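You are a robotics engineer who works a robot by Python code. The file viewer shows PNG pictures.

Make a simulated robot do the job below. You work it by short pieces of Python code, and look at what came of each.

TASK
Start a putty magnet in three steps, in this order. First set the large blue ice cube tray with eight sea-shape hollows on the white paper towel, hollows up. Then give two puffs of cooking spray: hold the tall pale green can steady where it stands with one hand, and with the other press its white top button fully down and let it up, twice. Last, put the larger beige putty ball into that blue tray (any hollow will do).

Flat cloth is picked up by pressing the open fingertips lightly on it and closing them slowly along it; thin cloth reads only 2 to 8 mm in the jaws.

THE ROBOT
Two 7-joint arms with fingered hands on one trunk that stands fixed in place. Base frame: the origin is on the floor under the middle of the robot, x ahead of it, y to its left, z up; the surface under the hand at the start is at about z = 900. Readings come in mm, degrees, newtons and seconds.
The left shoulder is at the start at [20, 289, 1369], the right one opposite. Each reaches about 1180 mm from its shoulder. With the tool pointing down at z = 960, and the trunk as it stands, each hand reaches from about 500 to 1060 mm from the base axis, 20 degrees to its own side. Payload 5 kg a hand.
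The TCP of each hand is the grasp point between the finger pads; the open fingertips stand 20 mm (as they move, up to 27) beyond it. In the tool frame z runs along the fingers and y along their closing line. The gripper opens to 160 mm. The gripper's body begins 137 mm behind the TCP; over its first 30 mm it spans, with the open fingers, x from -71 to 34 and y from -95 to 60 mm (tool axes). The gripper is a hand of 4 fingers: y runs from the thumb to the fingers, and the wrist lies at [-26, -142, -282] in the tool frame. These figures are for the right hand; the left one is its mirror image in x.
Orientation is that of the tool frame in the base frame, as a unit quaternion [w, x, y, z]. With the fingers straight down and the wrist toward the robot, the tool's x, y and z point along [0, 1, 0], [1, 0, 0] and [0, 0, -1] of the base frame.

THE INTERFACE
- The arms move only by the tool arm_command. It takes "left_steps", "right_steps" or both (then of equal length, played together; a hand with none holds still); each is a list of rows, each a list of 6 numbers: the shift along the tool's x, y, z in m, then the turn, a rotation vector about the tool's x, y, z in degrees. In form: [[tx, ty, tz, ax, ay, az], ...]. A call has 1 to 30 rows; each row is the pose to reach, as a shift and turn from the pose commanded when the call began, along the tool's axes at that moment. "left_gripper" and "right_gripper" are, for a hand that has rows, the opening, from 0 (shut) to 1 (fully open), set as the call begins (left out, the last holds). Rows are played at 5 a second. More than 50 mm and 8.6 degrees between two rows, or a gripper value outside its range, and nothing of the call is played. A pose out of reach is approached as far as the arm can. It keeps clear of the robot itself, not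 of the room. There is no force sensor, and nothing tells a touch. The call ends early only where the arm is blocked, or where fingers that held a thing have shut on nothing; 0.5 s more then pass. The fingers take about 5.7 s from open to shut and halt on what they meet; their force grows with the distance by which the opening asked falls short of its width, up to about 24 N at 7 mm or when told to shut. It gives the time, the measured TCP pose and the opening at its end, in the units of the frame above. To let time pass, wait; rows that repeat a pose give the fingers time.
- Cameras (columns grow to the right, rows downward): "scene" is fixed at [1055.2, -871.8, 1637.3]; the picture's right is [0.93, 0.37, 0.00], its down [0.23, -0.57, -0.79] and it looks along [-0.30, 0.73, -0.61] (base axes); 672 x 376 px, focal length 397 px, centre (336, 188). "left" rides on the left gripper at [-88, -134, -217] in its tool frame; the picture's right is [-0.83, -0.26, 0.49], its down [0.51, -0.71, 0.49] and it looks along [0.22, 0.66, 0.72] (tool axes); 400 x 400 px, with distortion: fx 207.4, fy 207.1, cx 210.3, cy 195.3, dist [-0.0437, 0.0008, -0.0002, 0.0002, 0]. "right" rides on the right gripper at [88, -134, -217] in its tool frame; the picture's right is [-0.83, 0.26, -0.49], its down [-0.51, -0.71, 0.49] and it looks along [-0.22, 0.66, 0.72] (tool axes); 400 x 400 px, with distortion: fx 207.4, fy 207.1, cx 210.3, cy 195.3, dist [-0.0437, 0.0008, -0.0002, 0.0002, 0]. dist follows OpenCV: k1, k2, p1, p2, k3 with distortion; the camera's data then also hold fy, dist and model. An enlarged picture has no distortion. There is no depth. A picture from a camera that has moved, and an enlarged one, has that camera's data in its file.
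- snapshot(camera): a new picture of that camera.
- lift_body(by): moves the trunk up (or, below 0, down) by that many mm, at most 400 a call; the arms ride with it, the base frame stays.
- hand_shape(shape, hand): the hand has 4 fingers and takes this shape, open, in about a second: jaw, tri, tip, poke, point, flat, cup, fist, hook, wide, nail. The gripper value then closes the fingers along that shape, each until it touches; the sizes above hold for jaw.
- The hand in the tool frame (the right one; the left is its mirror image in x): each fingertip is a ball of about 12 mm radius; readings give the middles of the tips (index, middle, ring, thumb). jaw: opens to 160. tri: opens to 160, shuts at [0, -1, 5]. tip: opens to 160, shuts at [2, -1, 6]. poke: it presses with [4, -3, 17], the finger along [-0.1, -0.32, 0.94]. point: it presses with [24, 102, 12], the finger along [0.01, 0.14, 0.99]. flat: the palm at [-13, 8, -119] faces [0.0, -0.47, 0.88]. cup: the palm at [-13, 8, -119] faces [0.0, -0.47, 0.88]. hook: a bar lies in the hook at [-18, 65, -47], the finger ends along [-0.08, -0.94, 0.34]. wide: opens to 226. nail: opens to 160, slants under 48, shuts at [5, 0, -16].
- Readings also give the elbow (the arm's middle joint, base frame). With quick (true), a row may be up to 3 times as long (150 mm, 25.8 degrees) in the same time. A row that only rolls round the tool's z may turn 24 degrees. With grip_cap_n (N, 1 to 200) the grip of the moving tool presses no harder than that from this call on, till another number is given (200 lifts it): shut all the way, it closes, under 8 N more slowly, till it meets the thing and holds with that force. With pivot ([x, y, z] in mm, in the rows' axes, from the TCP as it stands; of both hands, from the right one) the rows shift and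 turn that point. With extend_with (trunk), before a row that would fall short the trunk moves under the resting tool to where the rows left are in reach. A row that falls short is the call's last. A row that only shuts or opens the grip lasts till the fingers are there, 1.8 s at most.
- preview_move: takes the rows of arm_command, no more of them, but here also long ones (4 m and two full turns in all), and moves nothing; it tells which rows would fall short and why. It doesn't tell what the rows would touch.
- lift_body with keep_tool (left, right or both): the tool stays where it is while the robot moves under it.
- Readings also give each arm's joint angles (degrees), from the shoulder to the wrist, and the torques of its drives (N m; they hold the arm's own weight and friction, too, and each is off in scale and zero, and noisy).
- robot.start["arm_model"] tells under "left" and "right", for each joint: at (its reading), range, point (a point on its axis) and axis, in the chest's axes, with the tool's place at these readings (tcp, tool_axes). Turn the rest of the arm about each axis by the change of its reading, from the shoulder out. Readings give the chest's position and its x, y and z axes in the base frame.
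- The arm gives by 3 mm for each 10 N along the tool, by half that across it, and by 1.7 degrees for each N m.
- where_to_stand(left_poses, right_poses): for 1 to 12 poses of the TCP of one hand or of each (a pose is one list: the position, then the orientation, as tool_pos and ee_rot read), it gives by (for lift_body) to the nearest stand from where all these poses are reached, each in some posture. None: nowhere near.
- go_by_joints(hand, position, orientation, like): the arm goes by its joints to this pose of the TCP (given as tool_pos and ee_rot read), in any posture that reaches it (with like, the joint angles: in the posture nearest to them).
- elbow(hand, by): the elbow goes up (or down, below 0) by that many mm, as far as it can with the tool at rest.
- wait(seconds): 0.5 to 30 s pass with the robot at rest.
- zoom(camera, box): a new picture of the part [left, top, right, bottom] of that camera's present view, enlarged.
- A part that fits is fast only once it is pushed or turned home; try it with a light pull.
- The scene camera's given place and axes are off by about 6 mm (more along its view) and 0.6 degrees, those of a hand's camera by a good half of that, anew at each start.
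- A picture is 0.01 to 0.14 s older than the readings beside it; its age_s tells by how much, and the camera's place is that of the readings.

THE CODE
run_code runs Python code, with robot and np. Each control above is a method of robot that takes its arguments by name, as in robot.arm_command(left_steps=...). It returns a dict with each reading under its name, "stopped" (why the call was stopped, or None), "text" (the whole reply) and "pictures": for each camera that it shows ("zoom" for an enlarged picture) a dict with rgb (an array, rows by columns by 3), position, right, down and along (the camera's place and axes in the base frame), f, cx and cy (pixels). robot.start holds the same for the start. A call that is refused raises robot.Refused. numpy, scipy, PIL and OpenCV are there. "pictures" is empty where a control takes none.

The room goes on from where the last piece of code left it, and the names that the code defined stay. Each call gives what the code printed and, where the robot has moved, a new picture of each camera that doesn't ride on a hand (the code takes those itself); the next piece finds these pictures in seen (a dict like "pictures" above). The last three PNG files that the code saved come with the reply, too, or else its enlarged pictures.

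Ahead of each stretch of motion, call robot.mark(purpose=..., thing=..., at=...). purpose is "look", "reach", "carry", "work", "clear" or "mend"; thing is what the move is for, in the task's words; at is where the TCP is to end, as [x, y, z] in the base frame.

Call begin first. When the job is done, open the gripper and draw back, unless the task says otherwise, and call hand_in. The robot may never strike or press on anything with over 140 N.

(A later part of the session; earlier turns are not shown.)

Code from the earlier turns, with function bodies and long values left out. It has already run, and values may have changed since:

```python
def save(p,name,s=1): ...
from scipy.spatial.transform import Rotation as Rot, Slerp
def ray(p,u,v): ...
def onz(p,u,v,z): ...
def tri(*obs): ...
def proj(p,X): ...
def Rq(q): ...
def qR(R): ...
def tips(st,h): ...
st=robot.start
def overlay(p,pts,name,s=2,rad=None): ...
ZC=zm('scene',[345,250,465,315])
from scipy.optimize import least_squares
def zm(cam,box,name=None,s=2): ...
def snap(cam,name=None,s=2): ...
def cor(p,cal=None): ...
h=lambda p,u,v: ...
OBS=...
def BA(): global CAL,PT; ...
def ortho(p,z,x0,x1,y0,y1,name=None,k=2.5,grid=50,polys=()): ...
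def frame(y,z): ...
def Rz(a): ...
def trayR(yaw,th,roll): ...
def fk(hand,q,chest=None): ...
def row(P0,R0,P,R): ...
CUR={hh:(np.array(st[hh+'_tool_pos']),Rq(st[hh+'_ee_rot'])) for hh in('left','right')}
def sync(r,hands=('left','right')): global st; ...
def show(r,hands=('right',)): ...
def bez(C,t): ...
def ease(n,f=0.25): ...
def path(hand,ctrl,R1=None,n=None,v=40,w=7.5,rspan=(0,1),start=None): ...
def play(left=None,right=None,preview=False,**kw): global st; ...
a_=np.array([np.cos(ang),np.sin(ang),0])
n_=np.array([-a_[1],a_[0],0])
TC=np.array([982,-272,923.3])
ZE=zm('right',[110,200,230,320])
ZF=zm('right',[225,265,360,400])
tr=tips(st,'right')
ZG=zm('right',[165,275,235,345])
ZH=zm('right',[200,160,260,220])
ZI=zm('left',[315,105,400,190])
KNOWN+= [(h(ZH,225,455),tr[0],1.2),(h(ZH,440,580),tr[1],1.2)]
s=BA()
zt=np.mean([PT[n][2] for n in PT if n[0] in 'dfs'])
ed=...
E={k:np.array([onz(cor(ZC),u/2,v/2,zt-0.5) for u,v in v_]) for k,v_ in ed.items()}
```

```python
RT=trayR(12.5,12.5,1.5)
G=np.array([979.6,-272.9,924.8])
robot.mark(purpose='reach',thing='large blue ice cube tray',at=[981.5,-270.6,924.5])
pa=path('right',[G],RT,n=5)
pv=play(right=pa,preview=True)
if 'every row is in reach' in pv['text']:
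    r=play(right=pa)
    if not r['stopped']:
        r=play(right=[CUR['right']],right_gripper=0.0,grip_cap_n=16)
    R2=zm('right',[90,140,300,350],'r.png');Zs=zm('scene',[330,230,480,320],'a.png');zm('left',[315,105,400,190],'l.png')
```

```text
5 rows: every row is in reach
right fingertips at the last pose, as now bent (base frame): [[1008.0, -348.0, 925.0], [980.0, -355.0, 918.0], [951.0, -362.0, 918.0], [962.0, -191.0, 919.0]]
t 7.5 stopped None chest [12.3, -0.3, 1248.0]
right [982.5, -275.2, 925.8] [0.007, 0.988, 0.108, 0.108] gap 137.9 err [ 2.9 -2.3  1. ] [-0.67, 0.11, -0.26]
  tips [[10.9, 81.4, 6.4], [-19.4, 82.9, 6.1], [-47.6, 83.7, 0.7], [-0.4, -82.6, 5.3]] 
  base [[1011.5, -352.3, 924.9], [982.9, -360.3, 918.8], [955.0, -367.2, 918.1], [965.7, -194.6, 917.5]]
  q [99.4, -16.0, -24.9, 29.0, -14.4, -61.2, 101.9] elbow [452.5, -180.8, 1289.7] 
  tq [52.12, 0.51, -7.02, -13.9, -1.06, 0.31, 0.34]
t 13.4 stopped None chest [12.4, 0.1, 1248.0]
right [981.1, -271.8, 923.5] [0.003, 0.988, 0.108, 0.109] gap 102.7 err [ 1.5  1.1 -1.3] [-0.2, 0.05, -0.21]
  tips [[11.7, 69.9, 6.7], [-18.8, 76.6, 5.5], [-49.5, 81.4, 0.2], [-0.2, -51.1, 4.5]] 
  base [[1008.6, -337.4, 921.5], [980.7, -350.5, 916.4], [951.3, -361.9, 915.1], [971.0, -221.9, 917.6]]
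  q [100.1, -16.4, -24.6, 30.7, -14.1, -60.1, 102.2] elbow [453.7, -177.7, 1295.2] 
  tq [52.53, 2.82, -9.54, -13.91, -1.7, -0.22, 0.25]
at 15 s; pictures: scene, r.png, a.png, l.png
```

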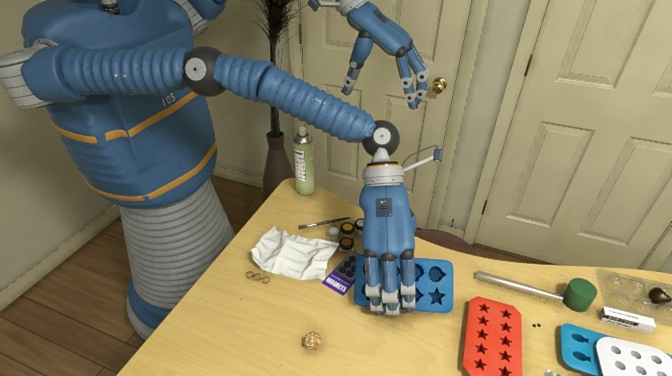

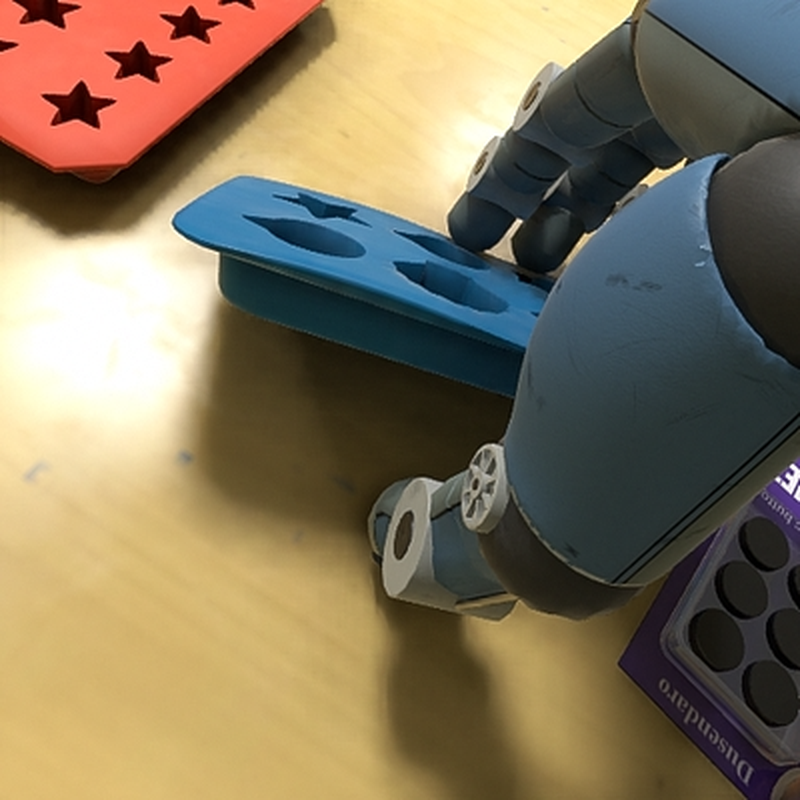

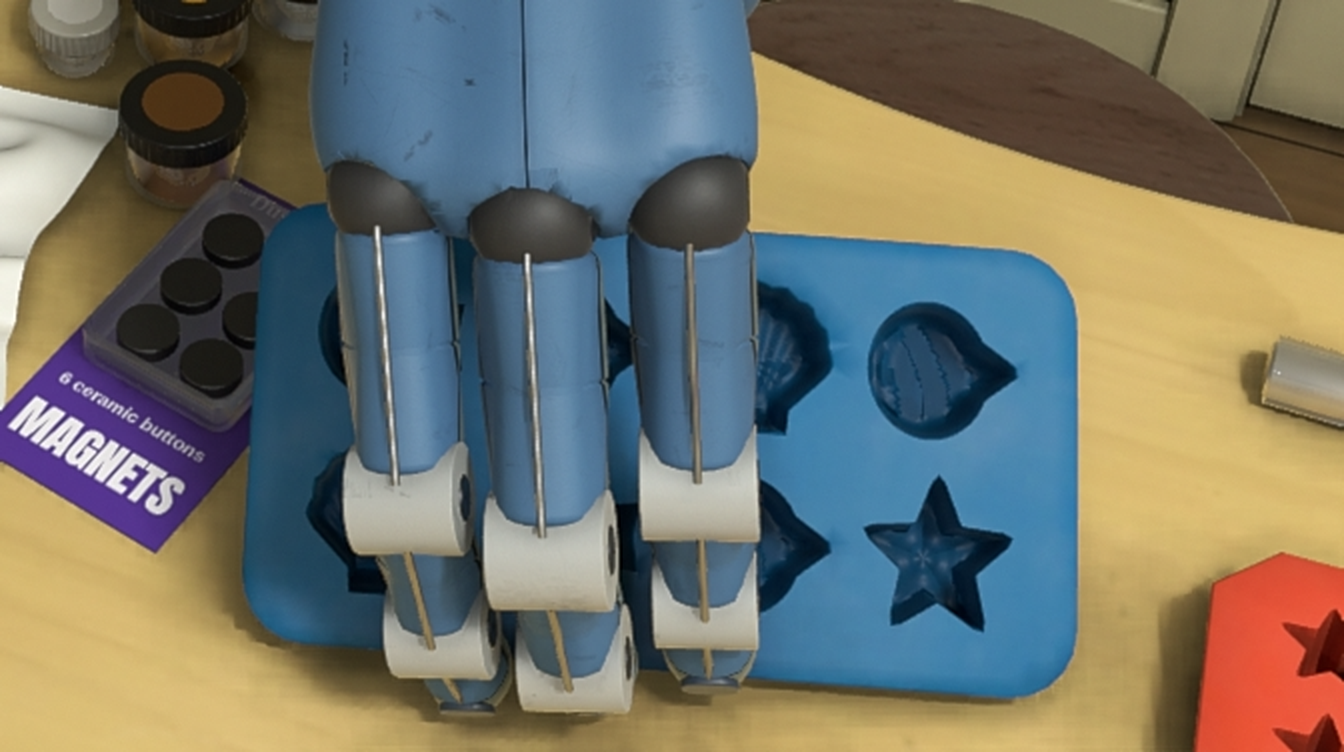

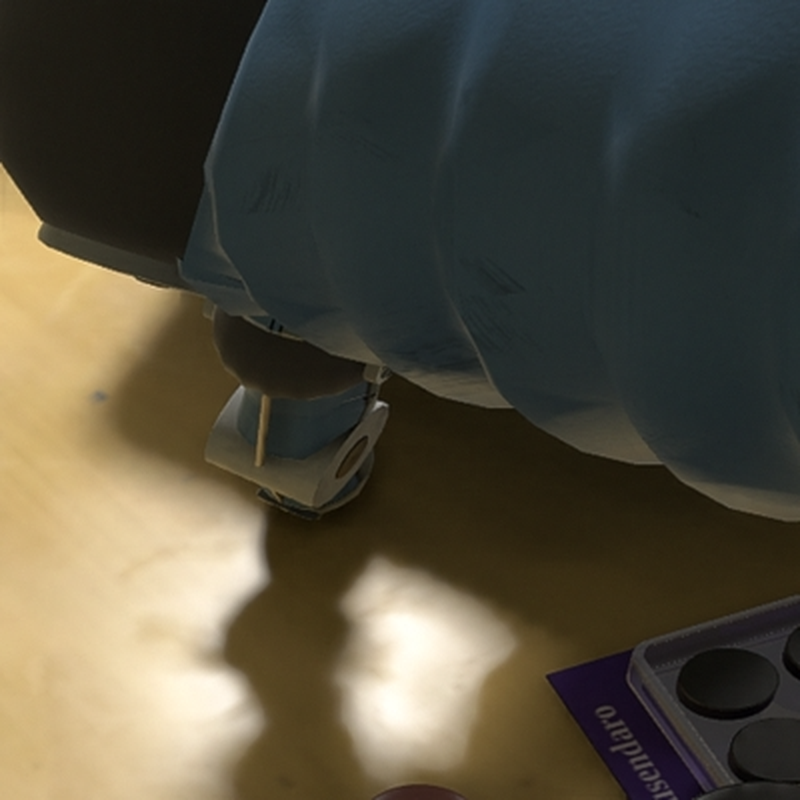

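```python
TN=[n for n in PT if n[0] in 'dfs']
RT0=Rz(12.5);T0=TC+2*n_;T0[2]=zt
MODEL={n:RT0.inv().apply(PT[n]-T0) for n in TN}
def fit_tray(obs,P0,R0):
    def res(x):
        R=Rot.from_rotvec(x[3:])*R0;r=[]
        for n,(p,u,v) in obs:
            q=cor(p);X=x[:3]+R.apply(MODEL[n]);r.append((proj(q,X)[0]-[u,v])*((X-q['position'])@q['along'])/q['f'])
        return np.concatenate(r)
    s=least_squares(res,np.r_[P0,0,0,0]);R=Rot.from_rotvec(s.x[3:])*R0
    print('tray',s.x[:3],'ZYX',R.as_euler('ZYX',degrees=True),'rms',np.sqrt(np.mean(s.fun**2)).round(2));return s.x[:3],R
ob=[(n,h(Zs,*uv)) for n,uv in dict(d4=(1018,372),d3=(832,548),s1=(940,475),s2=(1013,539),s3=(984,632),s4=(890,625),s5=(863,526),sh3b=(786,434)).items()]
ob+=[(n,h(R2,*uv)) for n,uv in dict(d4=(243,215),d3=(394,230),s2=(272,193)).items()]
Pt,Rt=fit_tray(ob,T0,RT0*Rot.from_euler('x',35,degrees=True))
for nm,p in dict(far=[0,56,0],near=[0,-56,0],b1=[0,-44,-23],b2=[0,-40,-23],b3=[0,44,-23],b4=[0,40,-23]).items():
    X=Pt+Rt.apply(p);print(nm,X,((X-TC)@n_).round(1))
r=robot.snapshot(camera='left');save(r['pictures']['left'],'l.png',2)
print([k for k in r])
print([(round((t-TC)@a_,1),round((t-TC)@n_,1),round(t[2],1)) for t in tips(st,'right')])
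print(Rt.inv().apply(tips(st,'right')-Pt))
ZJ=zm('right',[125,165,245,285],'r.png')
```

```text
tray [ 982.4 -296.4  943.6] ZYX [15.8 -0.9 37.7] rms 0.78
far [ 969.9 -253.9  977.8] 20.3
near [ 995.  -338.9  909.3] -68.1
b1 [ 988.7 -316.2  898.5] -44.6
b2 [ 987.8 -313.2  900.9] -41.4
b3 [ 969.  -249.4  952.3] 24.9
b4 [ 969.9 -252.4  949.8] 21.7
['stopped', 'text', 'taken', 'pictures']
[(np.float64(11.8), np.float64(-69.6), np.float64(921.5)), (np.float64(-18.3), np.float64(-76.4), np.float64(916.4)), (np.float64(-49.4), np.float64(-81.1), np.float64(915.1)), (np.float64(0.1), np.float64(51.3), np.float64(917.6))]
[[ 13.7 -50.5  10.9]
 [-16.8 -57.3  10.2]
 [-48.2 -60.1  11.4]
 [  8.9  43.2 -66.4]]
at 17 s; pictures: l.png, r.png
```

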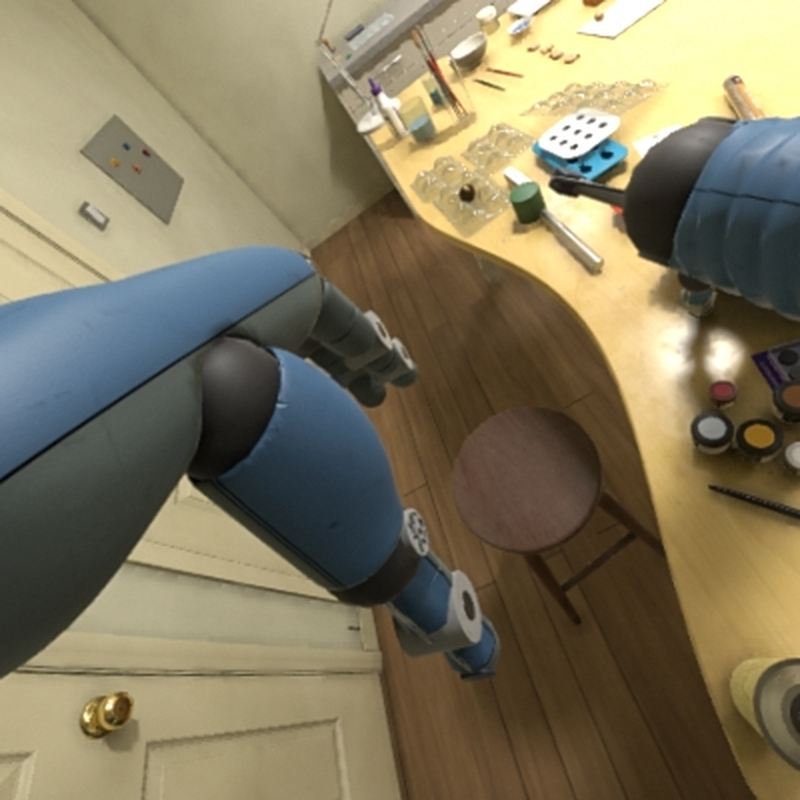

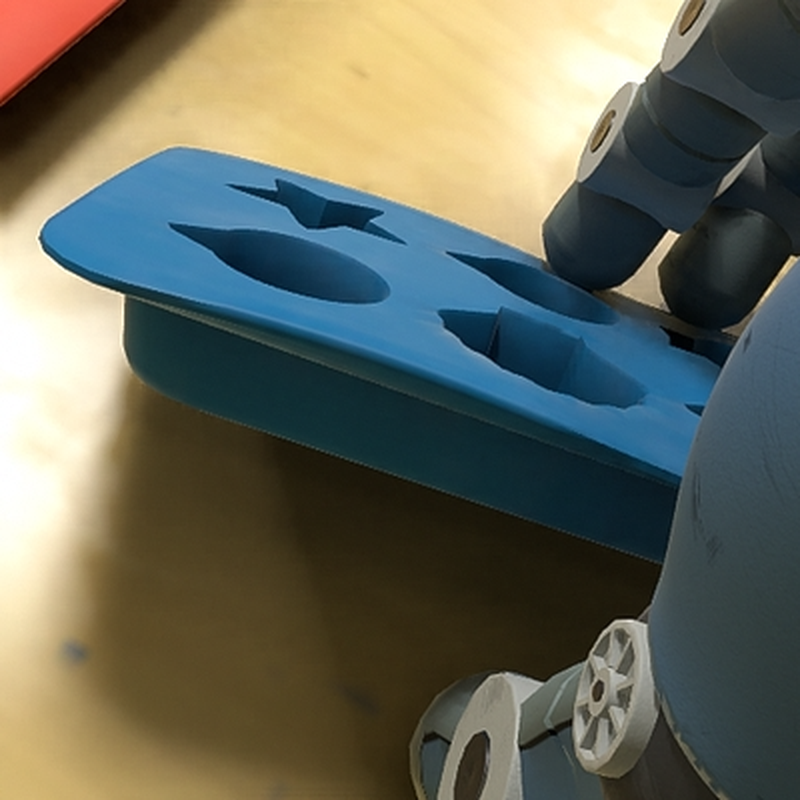

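```python
print('still the same?',2*proj(cor(ZJ),Pt+Rt.apply(MODEL['d4'])),(168,223))
robot.mark(purpose='mend',thing='large blue ice cube tray',at=[981,-273,928.5])
pa=path('right',[[980,-274,929.3]],n=9)
r=play(right=pa,right_gripper=0.88)
R3=zm('right',[90,140,300,350],'r.png');Zs=zm('scene',[330,230,480,320],'a.png');Zl=zm('left',[315,105,400,190],'l.png')
```

```text
still the same? [[185.6 221.2]] (168, 223)
t 20.7 stopped None chest [12.3, 0.2, 1248.0]
right [978.5, -271.9, 930.3] [0.002, 0.988, 0.107, 0.11] gap 140.8 err [-1.5  2.1  1. ] [-0.07, -0.05, -0.31]
  tips [[11.6, 82.6, 5.4], [-20.1, 82.5, 6.2], [-48.6, 82.8, -0.4], [-0.5, -84.4, 5.2]] 
  base [[1008.2, -350.0, 929.8], [978.1, -356.6, 922.2], [949.6, -363.1, 922.4], [961.3, -189.4, 922.8]]
  q [101.5, -16.7, -24.3, 32.6, -13.8, -59.4, 102.1] elbow [452.4, -176.9, 1303.5] 
  tq [53.43, 4.39, -12.7, -13.83, -2.38, 0.02, 0.34]
at 21 s; pictures: scene, r.png, a.png, l.png
```

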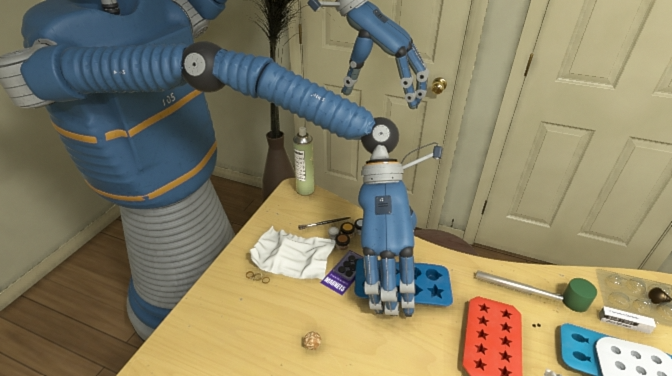

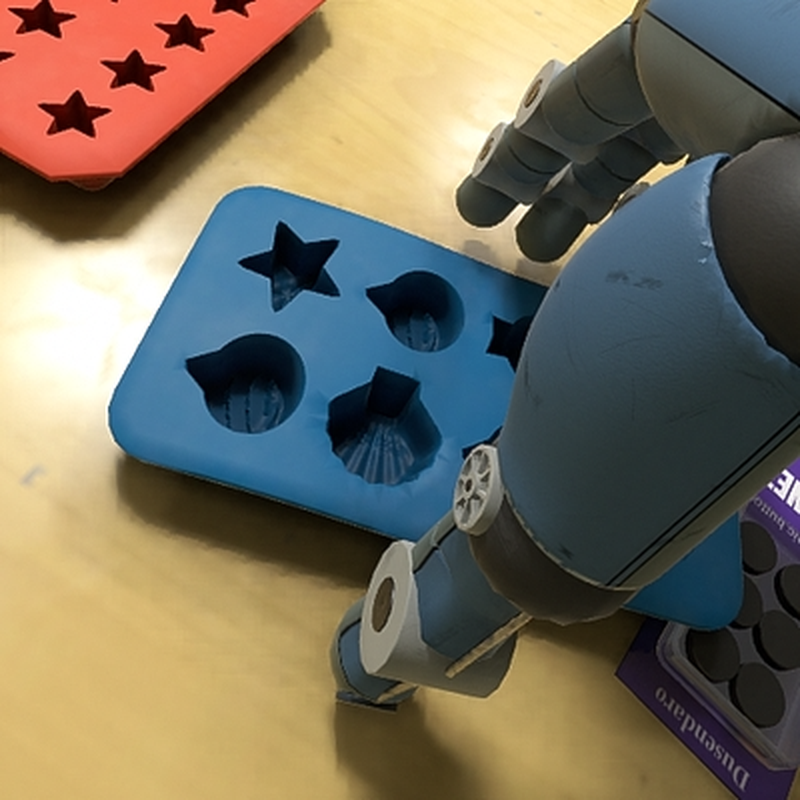

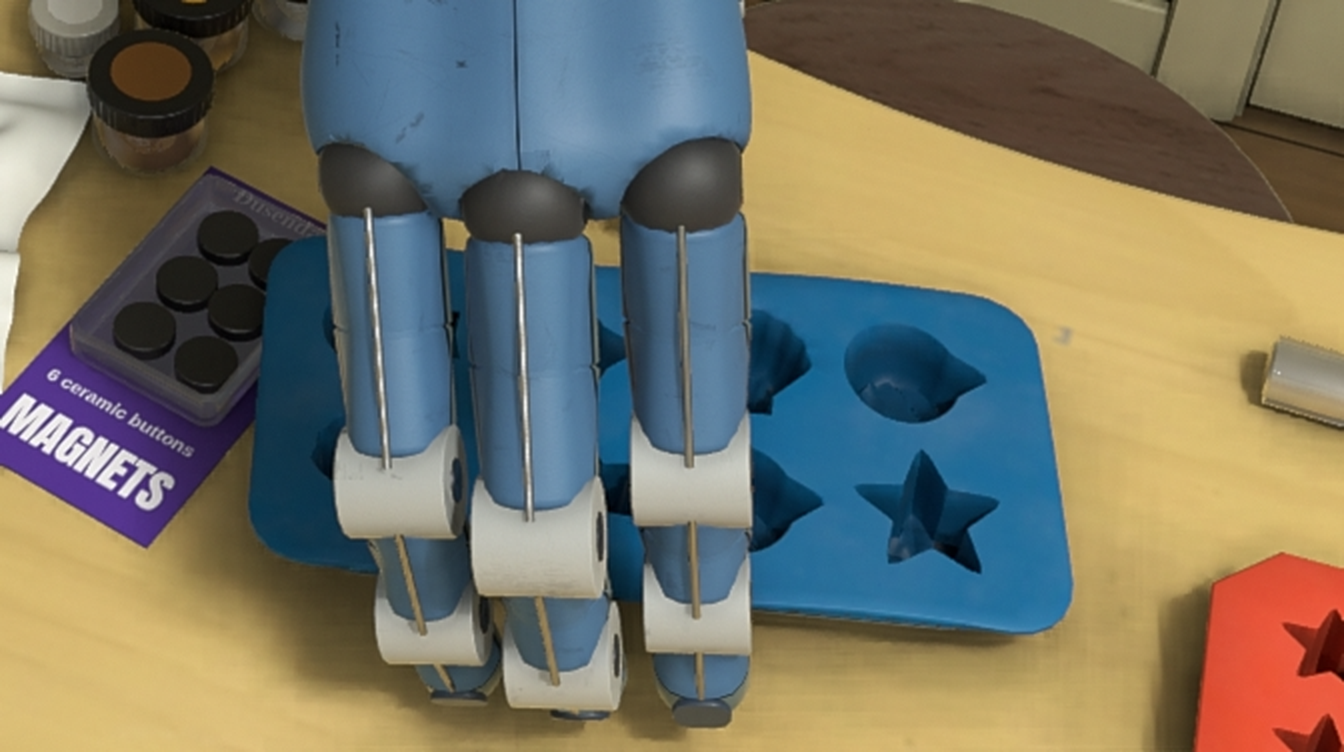

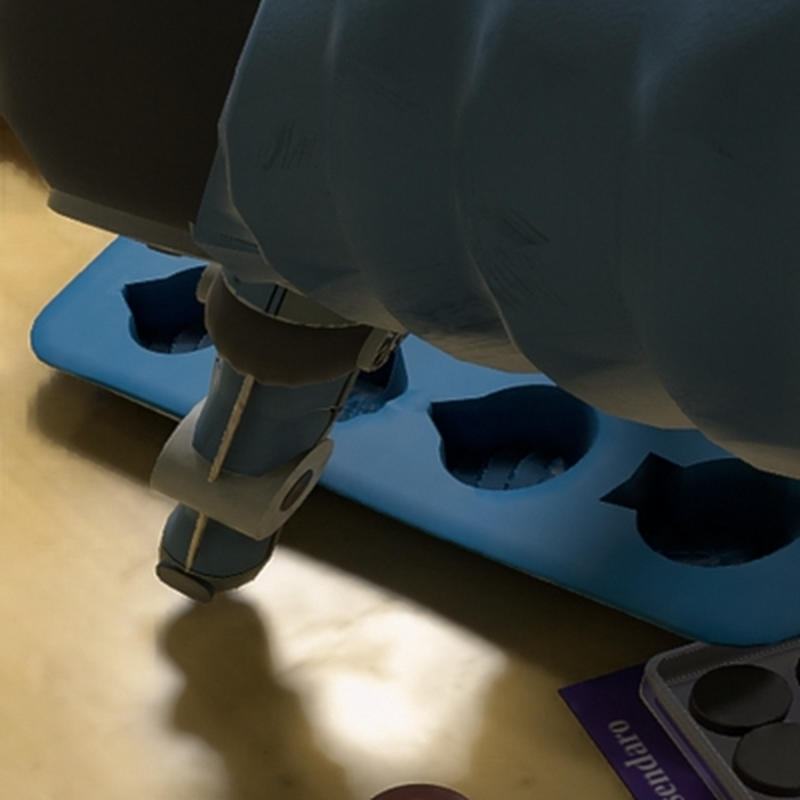

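```python
ob=[(n,h(Zs,*uv)) for n,uv in dict(d4=(987,378),d3=(824,502),s1=(922,449),s2=(1000,500),s3=(981,574),s4=(888,564),s5=(855,485),d2=(627,351)).items()]
ob2=[(n,h(R3,*uv)) for n,uv in dict(d4=(185,361),d3=(366,289),s1=(278,311),s2=(238,262),s3=(283,221),s4=(340,238),s5=(341,297),f2a=(485,351),f2b=(493,315),sh3a=(421,381),sh3b=(378,365)).items()]
ob3=[(n,h(Zl,*uv)) for n,uv in dict(d4=(124,285),d2=(429,403),f1a=(599,502),f1b=(651,452)).items()]
Pt,Rt=fit_tray(ob+ob2+ob3,T0,RT0)
fit_tray(ob2,T0,RT0)
print(Rt.inv().apply(tips(st,'right')-Pt))
ZK=zm('scene',[360,280,430,320]);overlay(cor(ZK),tips(st,'right'),'a.png',2,12)
ZL=zm('right',[200,160,260,220]);overlay(cor(ZL),tips(st,'right'),'b.png',2,12)
ZD2=zm('scene',[235,200,475,335]);ortho(ZD2,903,570,1130,-420,-100,'c.png')
print(ZL['position'],R3['position'])
```

```text
tray [ 977.  -273.6  923. ] ZYX [16.1 -1.1 -0.3] rms 0.95
tray [ 978.3 -273.8  922.4] ZYX [15.4  0.2 -1.5] rms 0.36
[[  8.9 -82.1   6.2]
 [-22.  -80.1  -0.9]
 [-51.2 -78.4  -0.1]
 [  8.3  85.2   0.2]]
[ 988.5 -126.1 1158.4] [ 988.5 -126.1 1158.4]
at 21 s; pictures: a.png, b.png, c.png
```

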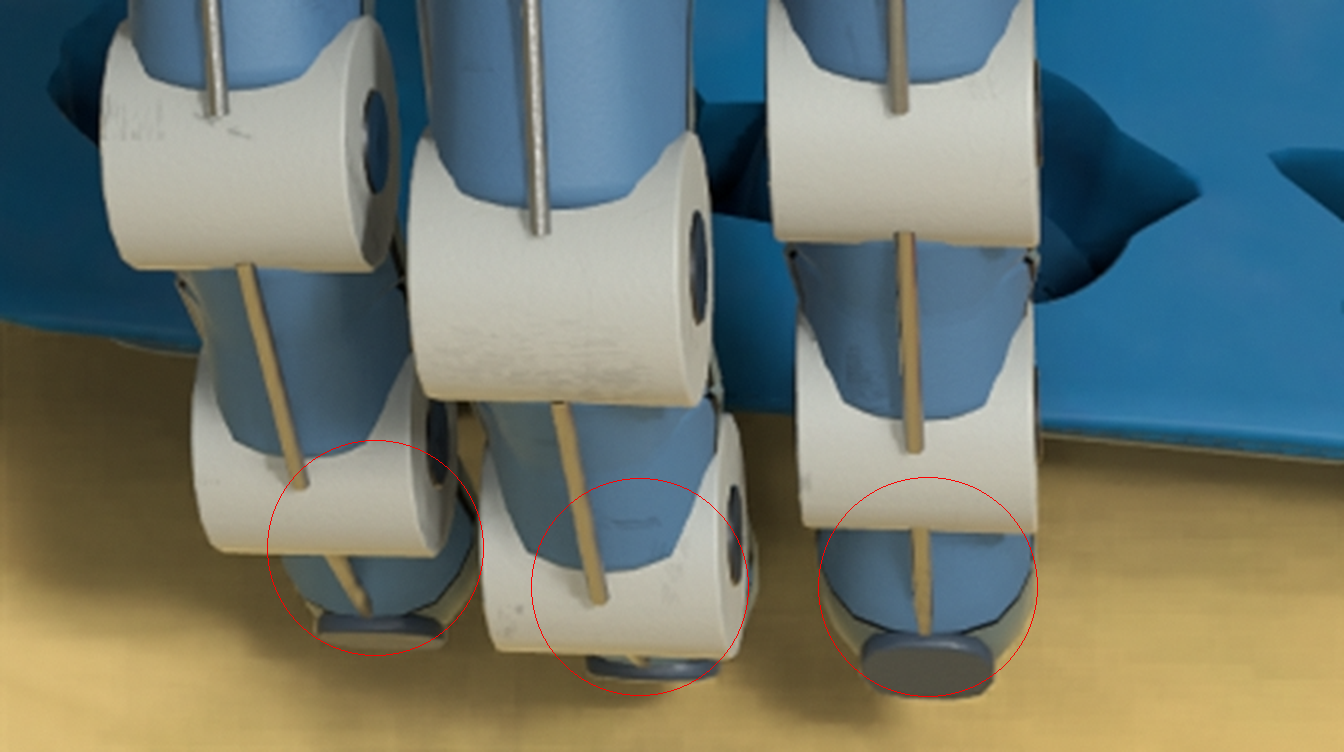

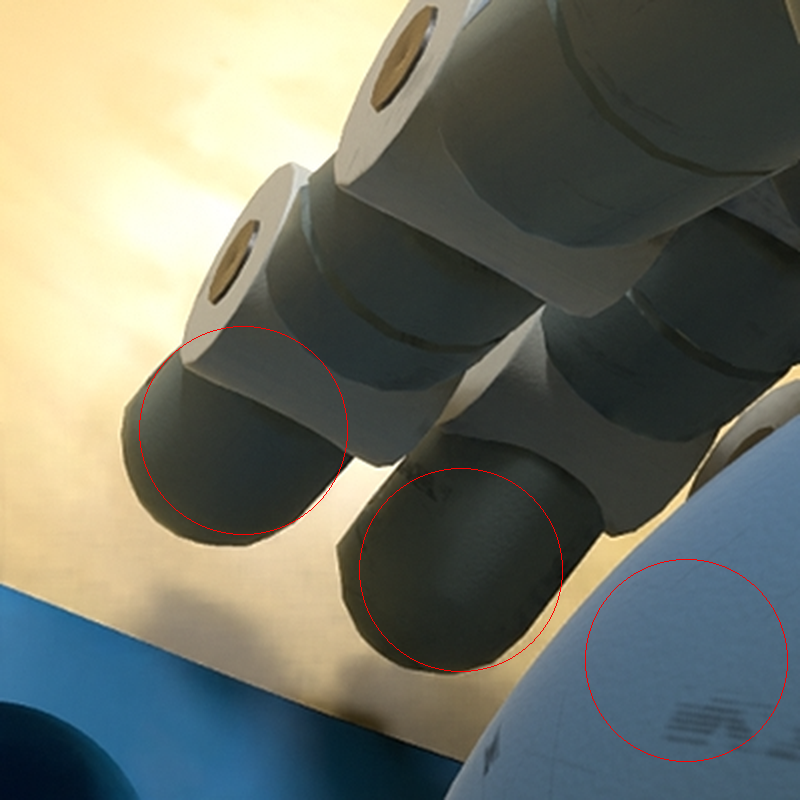

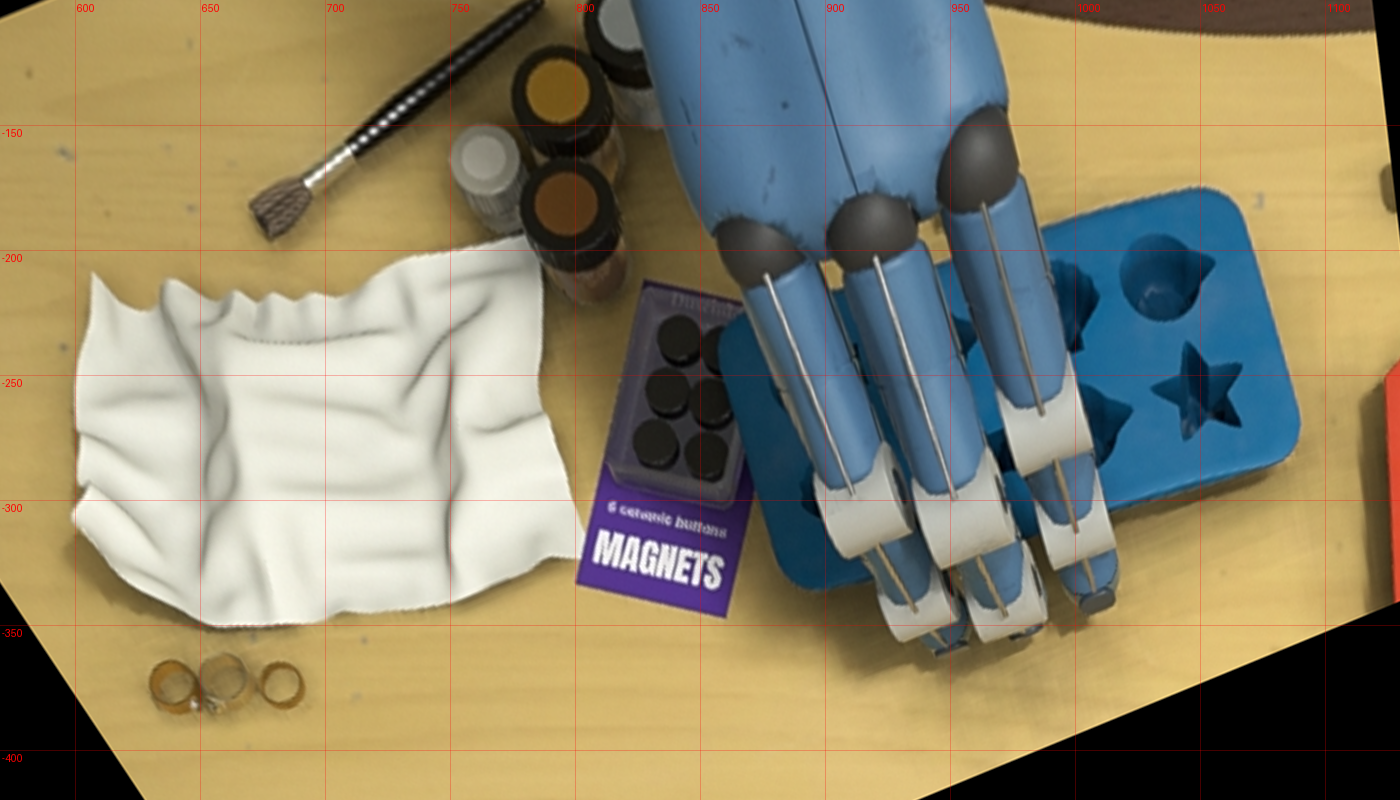

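```python
RT=trayR(15.9,10,1)
G=np.array([977.5,-274.7,928.0])
robot.mark(purpose='mend',thing='large blue ice cube tray',at=list(G))
pa=path('right',[G],RT,n=5)
pv=play(right=pa,preview=True)
if 'every row is in reach' in pv['text']:
    r=play(right=pa,right_gripper=0.77)
    print((Rz(15.9).inv().apply(tips(st,'right')-[977.5,-273.7,923])))
    R4=zm('right',[90,140,300,350],'r.png');Zs=zm('scene',[330,230,480,320],'a.png');Zl=zm('left',[315,105,400,190],'l.png')
```

```text
5 rows: every row is in reach
right fingertips at the last pose, as now bent (base frame): [[1011.0, -349.0, 927.0], [982.0, -359.0, 921.0], [953.0, -367.0, 922.0], [955.0, -193.0, 923.0]]
t 21.9 stopped None chest [12.6, -0.0, 1247.9]
right [978.4, -272.3, 929.2] [-0.005, 0.987, 0.136, 0.084] gap 123.2 err [0.9 2.4 1.2] [0.15, 0.43, -0.28]
  tips [[11.4, 73.7, 6.4], [-18.7, 73.5, 6.1], [-48.3, 75.3, -0.2], [0.2, -75.8, 4.8]] 
  base [[1010.1, -340.0, 925.8], [981.5, -347.9, 921.0], [952.8, -357.7, 922.3], [959.0, -199.1, 923.5]]
  q [101.4, -15.7, -23.2, 31.6, -13.7, -59.8, 96.9] elbow [454.5, -182.9, 1303.3] 
  tq [54.0, 4.93, -11.32, -14.58, -2.19, 0.05, 0.31]
[[ 13.2 -72.7   2.8]
 [-16.5 -72.4  -2. ]
 [-46.8 -74.1  -0.7]
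 [  2.6  76.8   0.5]]
at 22 s; pictures: scene, r.png, a.png, l.png
```

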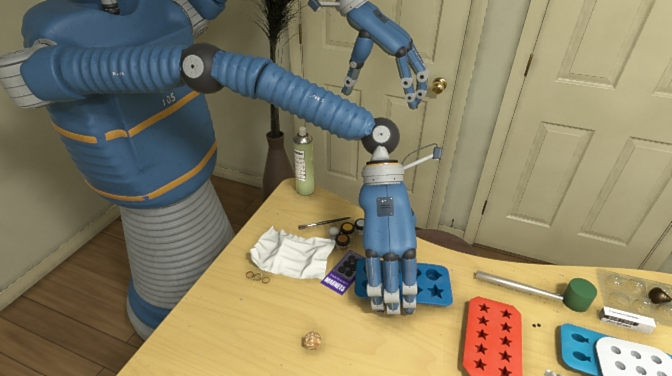

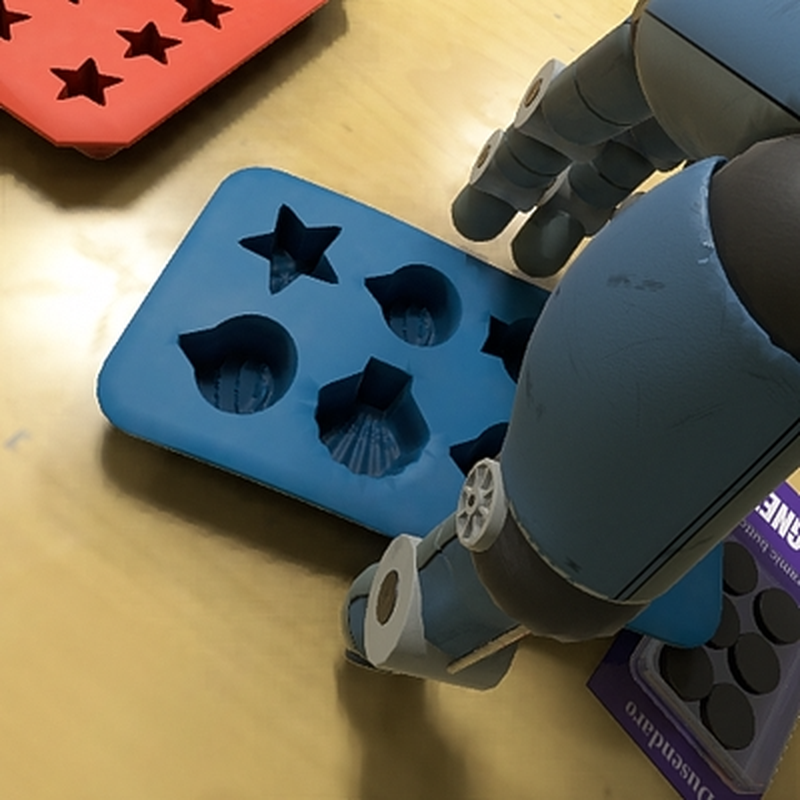

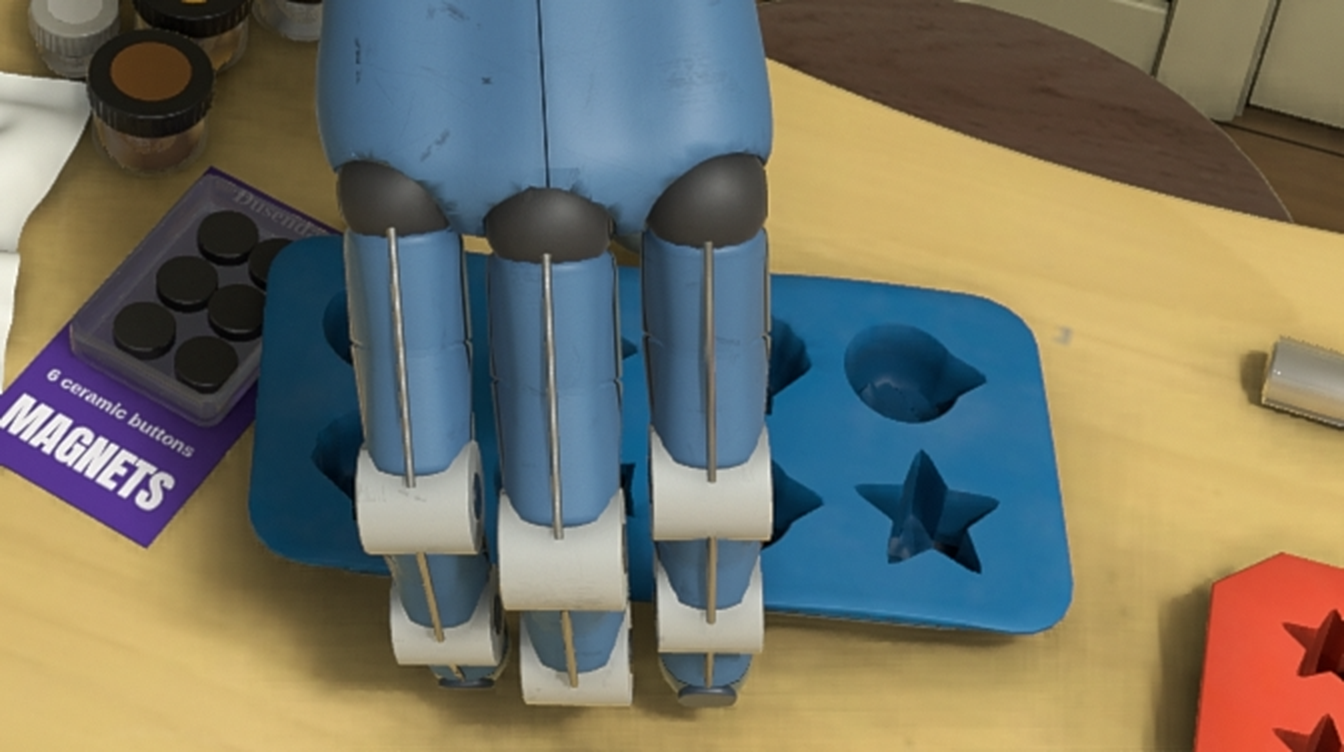

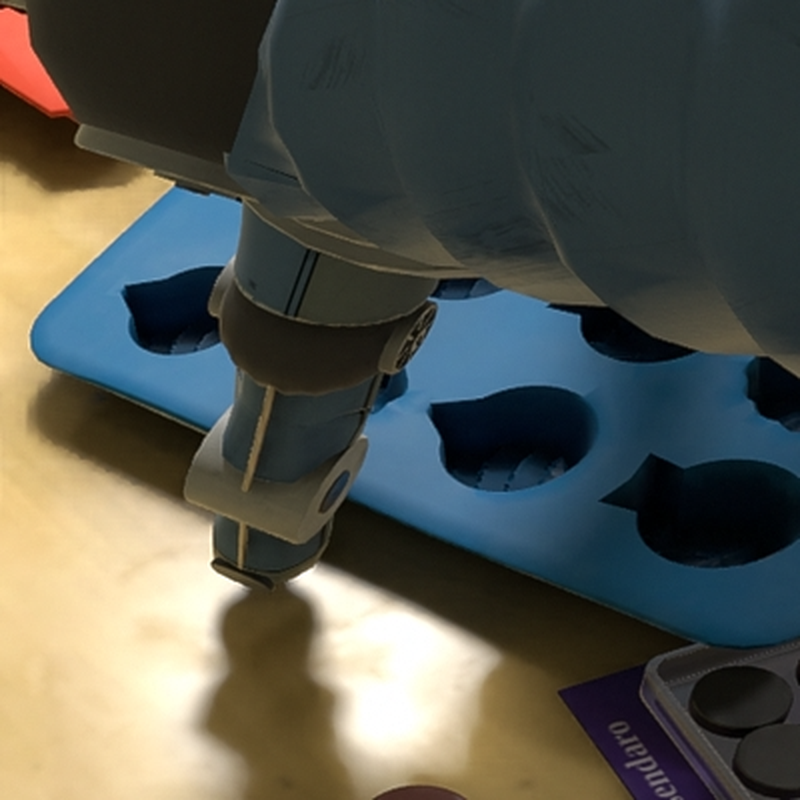

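```python
pa=path('right',[[977.5,-276,927.2]],n=4)
r=play(right=pa,right_gripper=0.675)
print((Rz(15.9).inv().apply(tips(st,'right')-[977.5,-273.7,923])))
R5=zm('right',[90,140,300,350],'r.png');Zs=zm('scene',[330,230,480,320],'a.png');Zl=zm('left',[315,105,400,190],'l.png')
```

```text
t 24.0 stopped None chest [12.4, 0.2, 1248.0]
right [976.2, -274.7, 928.4] [-0.003, 0.987, 0.136, 0.086] gap 107.8 err [-1.3  1.3  1.2] [-0.05, 0.17, -0.3]
  tips [[11.2, 63.8, 6.1], [-19.9, 66.0, 5.5], [-47.5, 66.4, 0.0], [0.2, -70.2, 4.9]] 
  base [[1005.0, -333.0, 925.4], [976.0, -343.4, 920.7], [949.0, -351.4, 921.5], [958.3, -206.9, 922.4]]
  q [101.6, -15.7, -23.2, 32.1, -13.7, -59.4, 97.0] elbow [449.5, -177.6, 1305.7] 
  tq [52.77, 4.91, -11.34, -14.03, -2.18, -0.16, 0.21]
[[ 10.2 -64.5   2.4]
 [-20.5 -66.7  -2.3]
 [-48.7 -66.9  -1.5]
 [ -0.1  69.5  -0.6]]
at 24 s; pictures: scene, r.png, a.png, l.png
```

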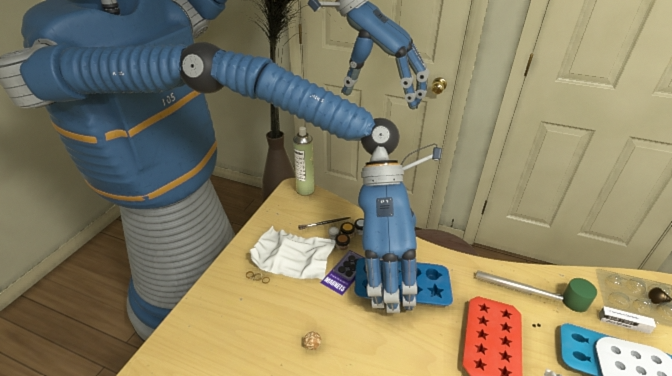

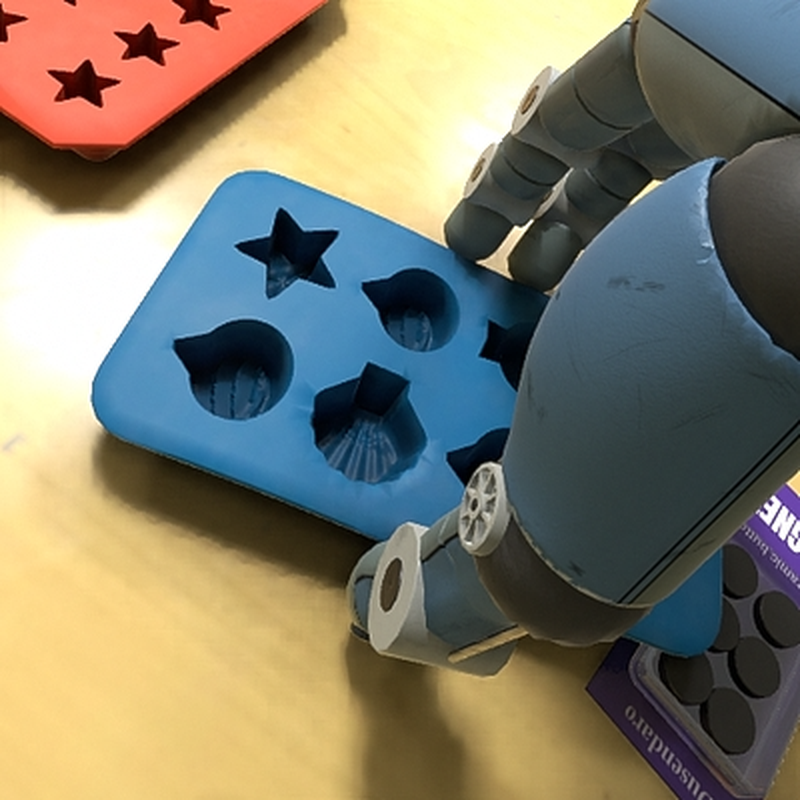

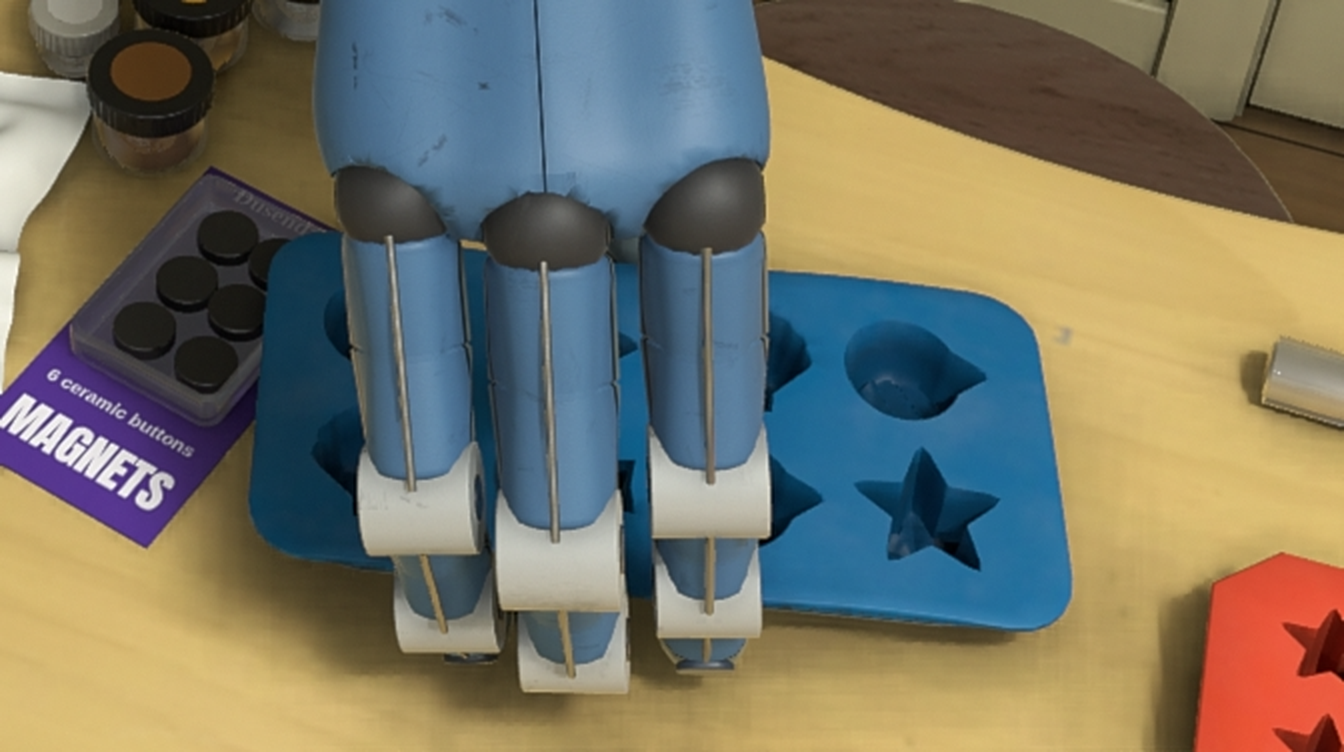

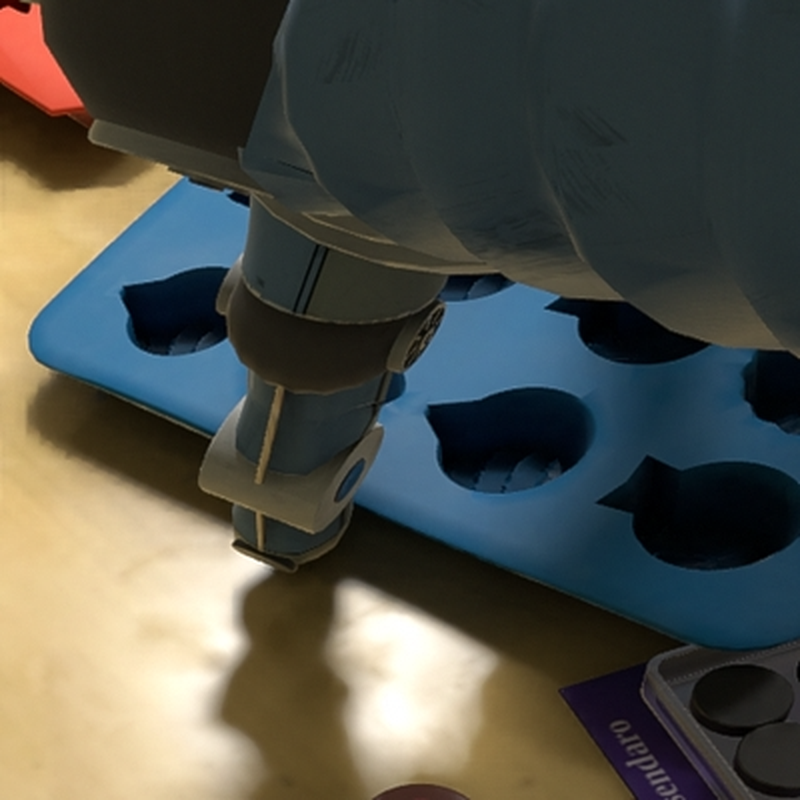

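```python
r=play(right=[CUR['right']],right_gripper=0.648)
print((Rz(15.9).inv().apply(tips(st,'right')-[977.5,-273.7,923])))
R5=zm('right',[90,140,300,350],'r.png');Zs=zm('scene',[330,230,480,320],'a.png');Zl=zm('left',[315,105,400,190],'l.png')
```

```text
t 25.0 stopped None chest [12.2, 0.4, 1248.0]
right [976.1, -274.4, 928.7] [-0.004, 0.987, 0.135, 0.086] gap 106.0 err [-1.4  1.6  1.5] [0.07, 0.19, -0.4]
  tips [[10.9, 63.3, 5.7], [-19.1, 64.6, 6.0], [-49.1, 64.9, -0.1], [0.4, -67.7, 6.0]] 
  base [[1004.3, -332.3, 925.9], [976.3, -341.5, 920.5], [946.8, -350.0, 921.4], [959.4, -208.9, 921.8]]
  q [101.7, -15.6, -23.1, 32.1, -13.7, -59.3, 96.9] elbow [449.5, -177.6, 1305.7] 
  tq [51.68, 6.06, -12.15, -13.54, -2.37, -0.28, 0.25]
[[  9.7 -63.7   2.9]
 [-19.8 -64.9  -2.5]
 [-50.4 -65.   -1.6]
 [  0.4  67.3  -1.2]]
at 25 s; pictures: scene, r.png, a.png, l.png
```

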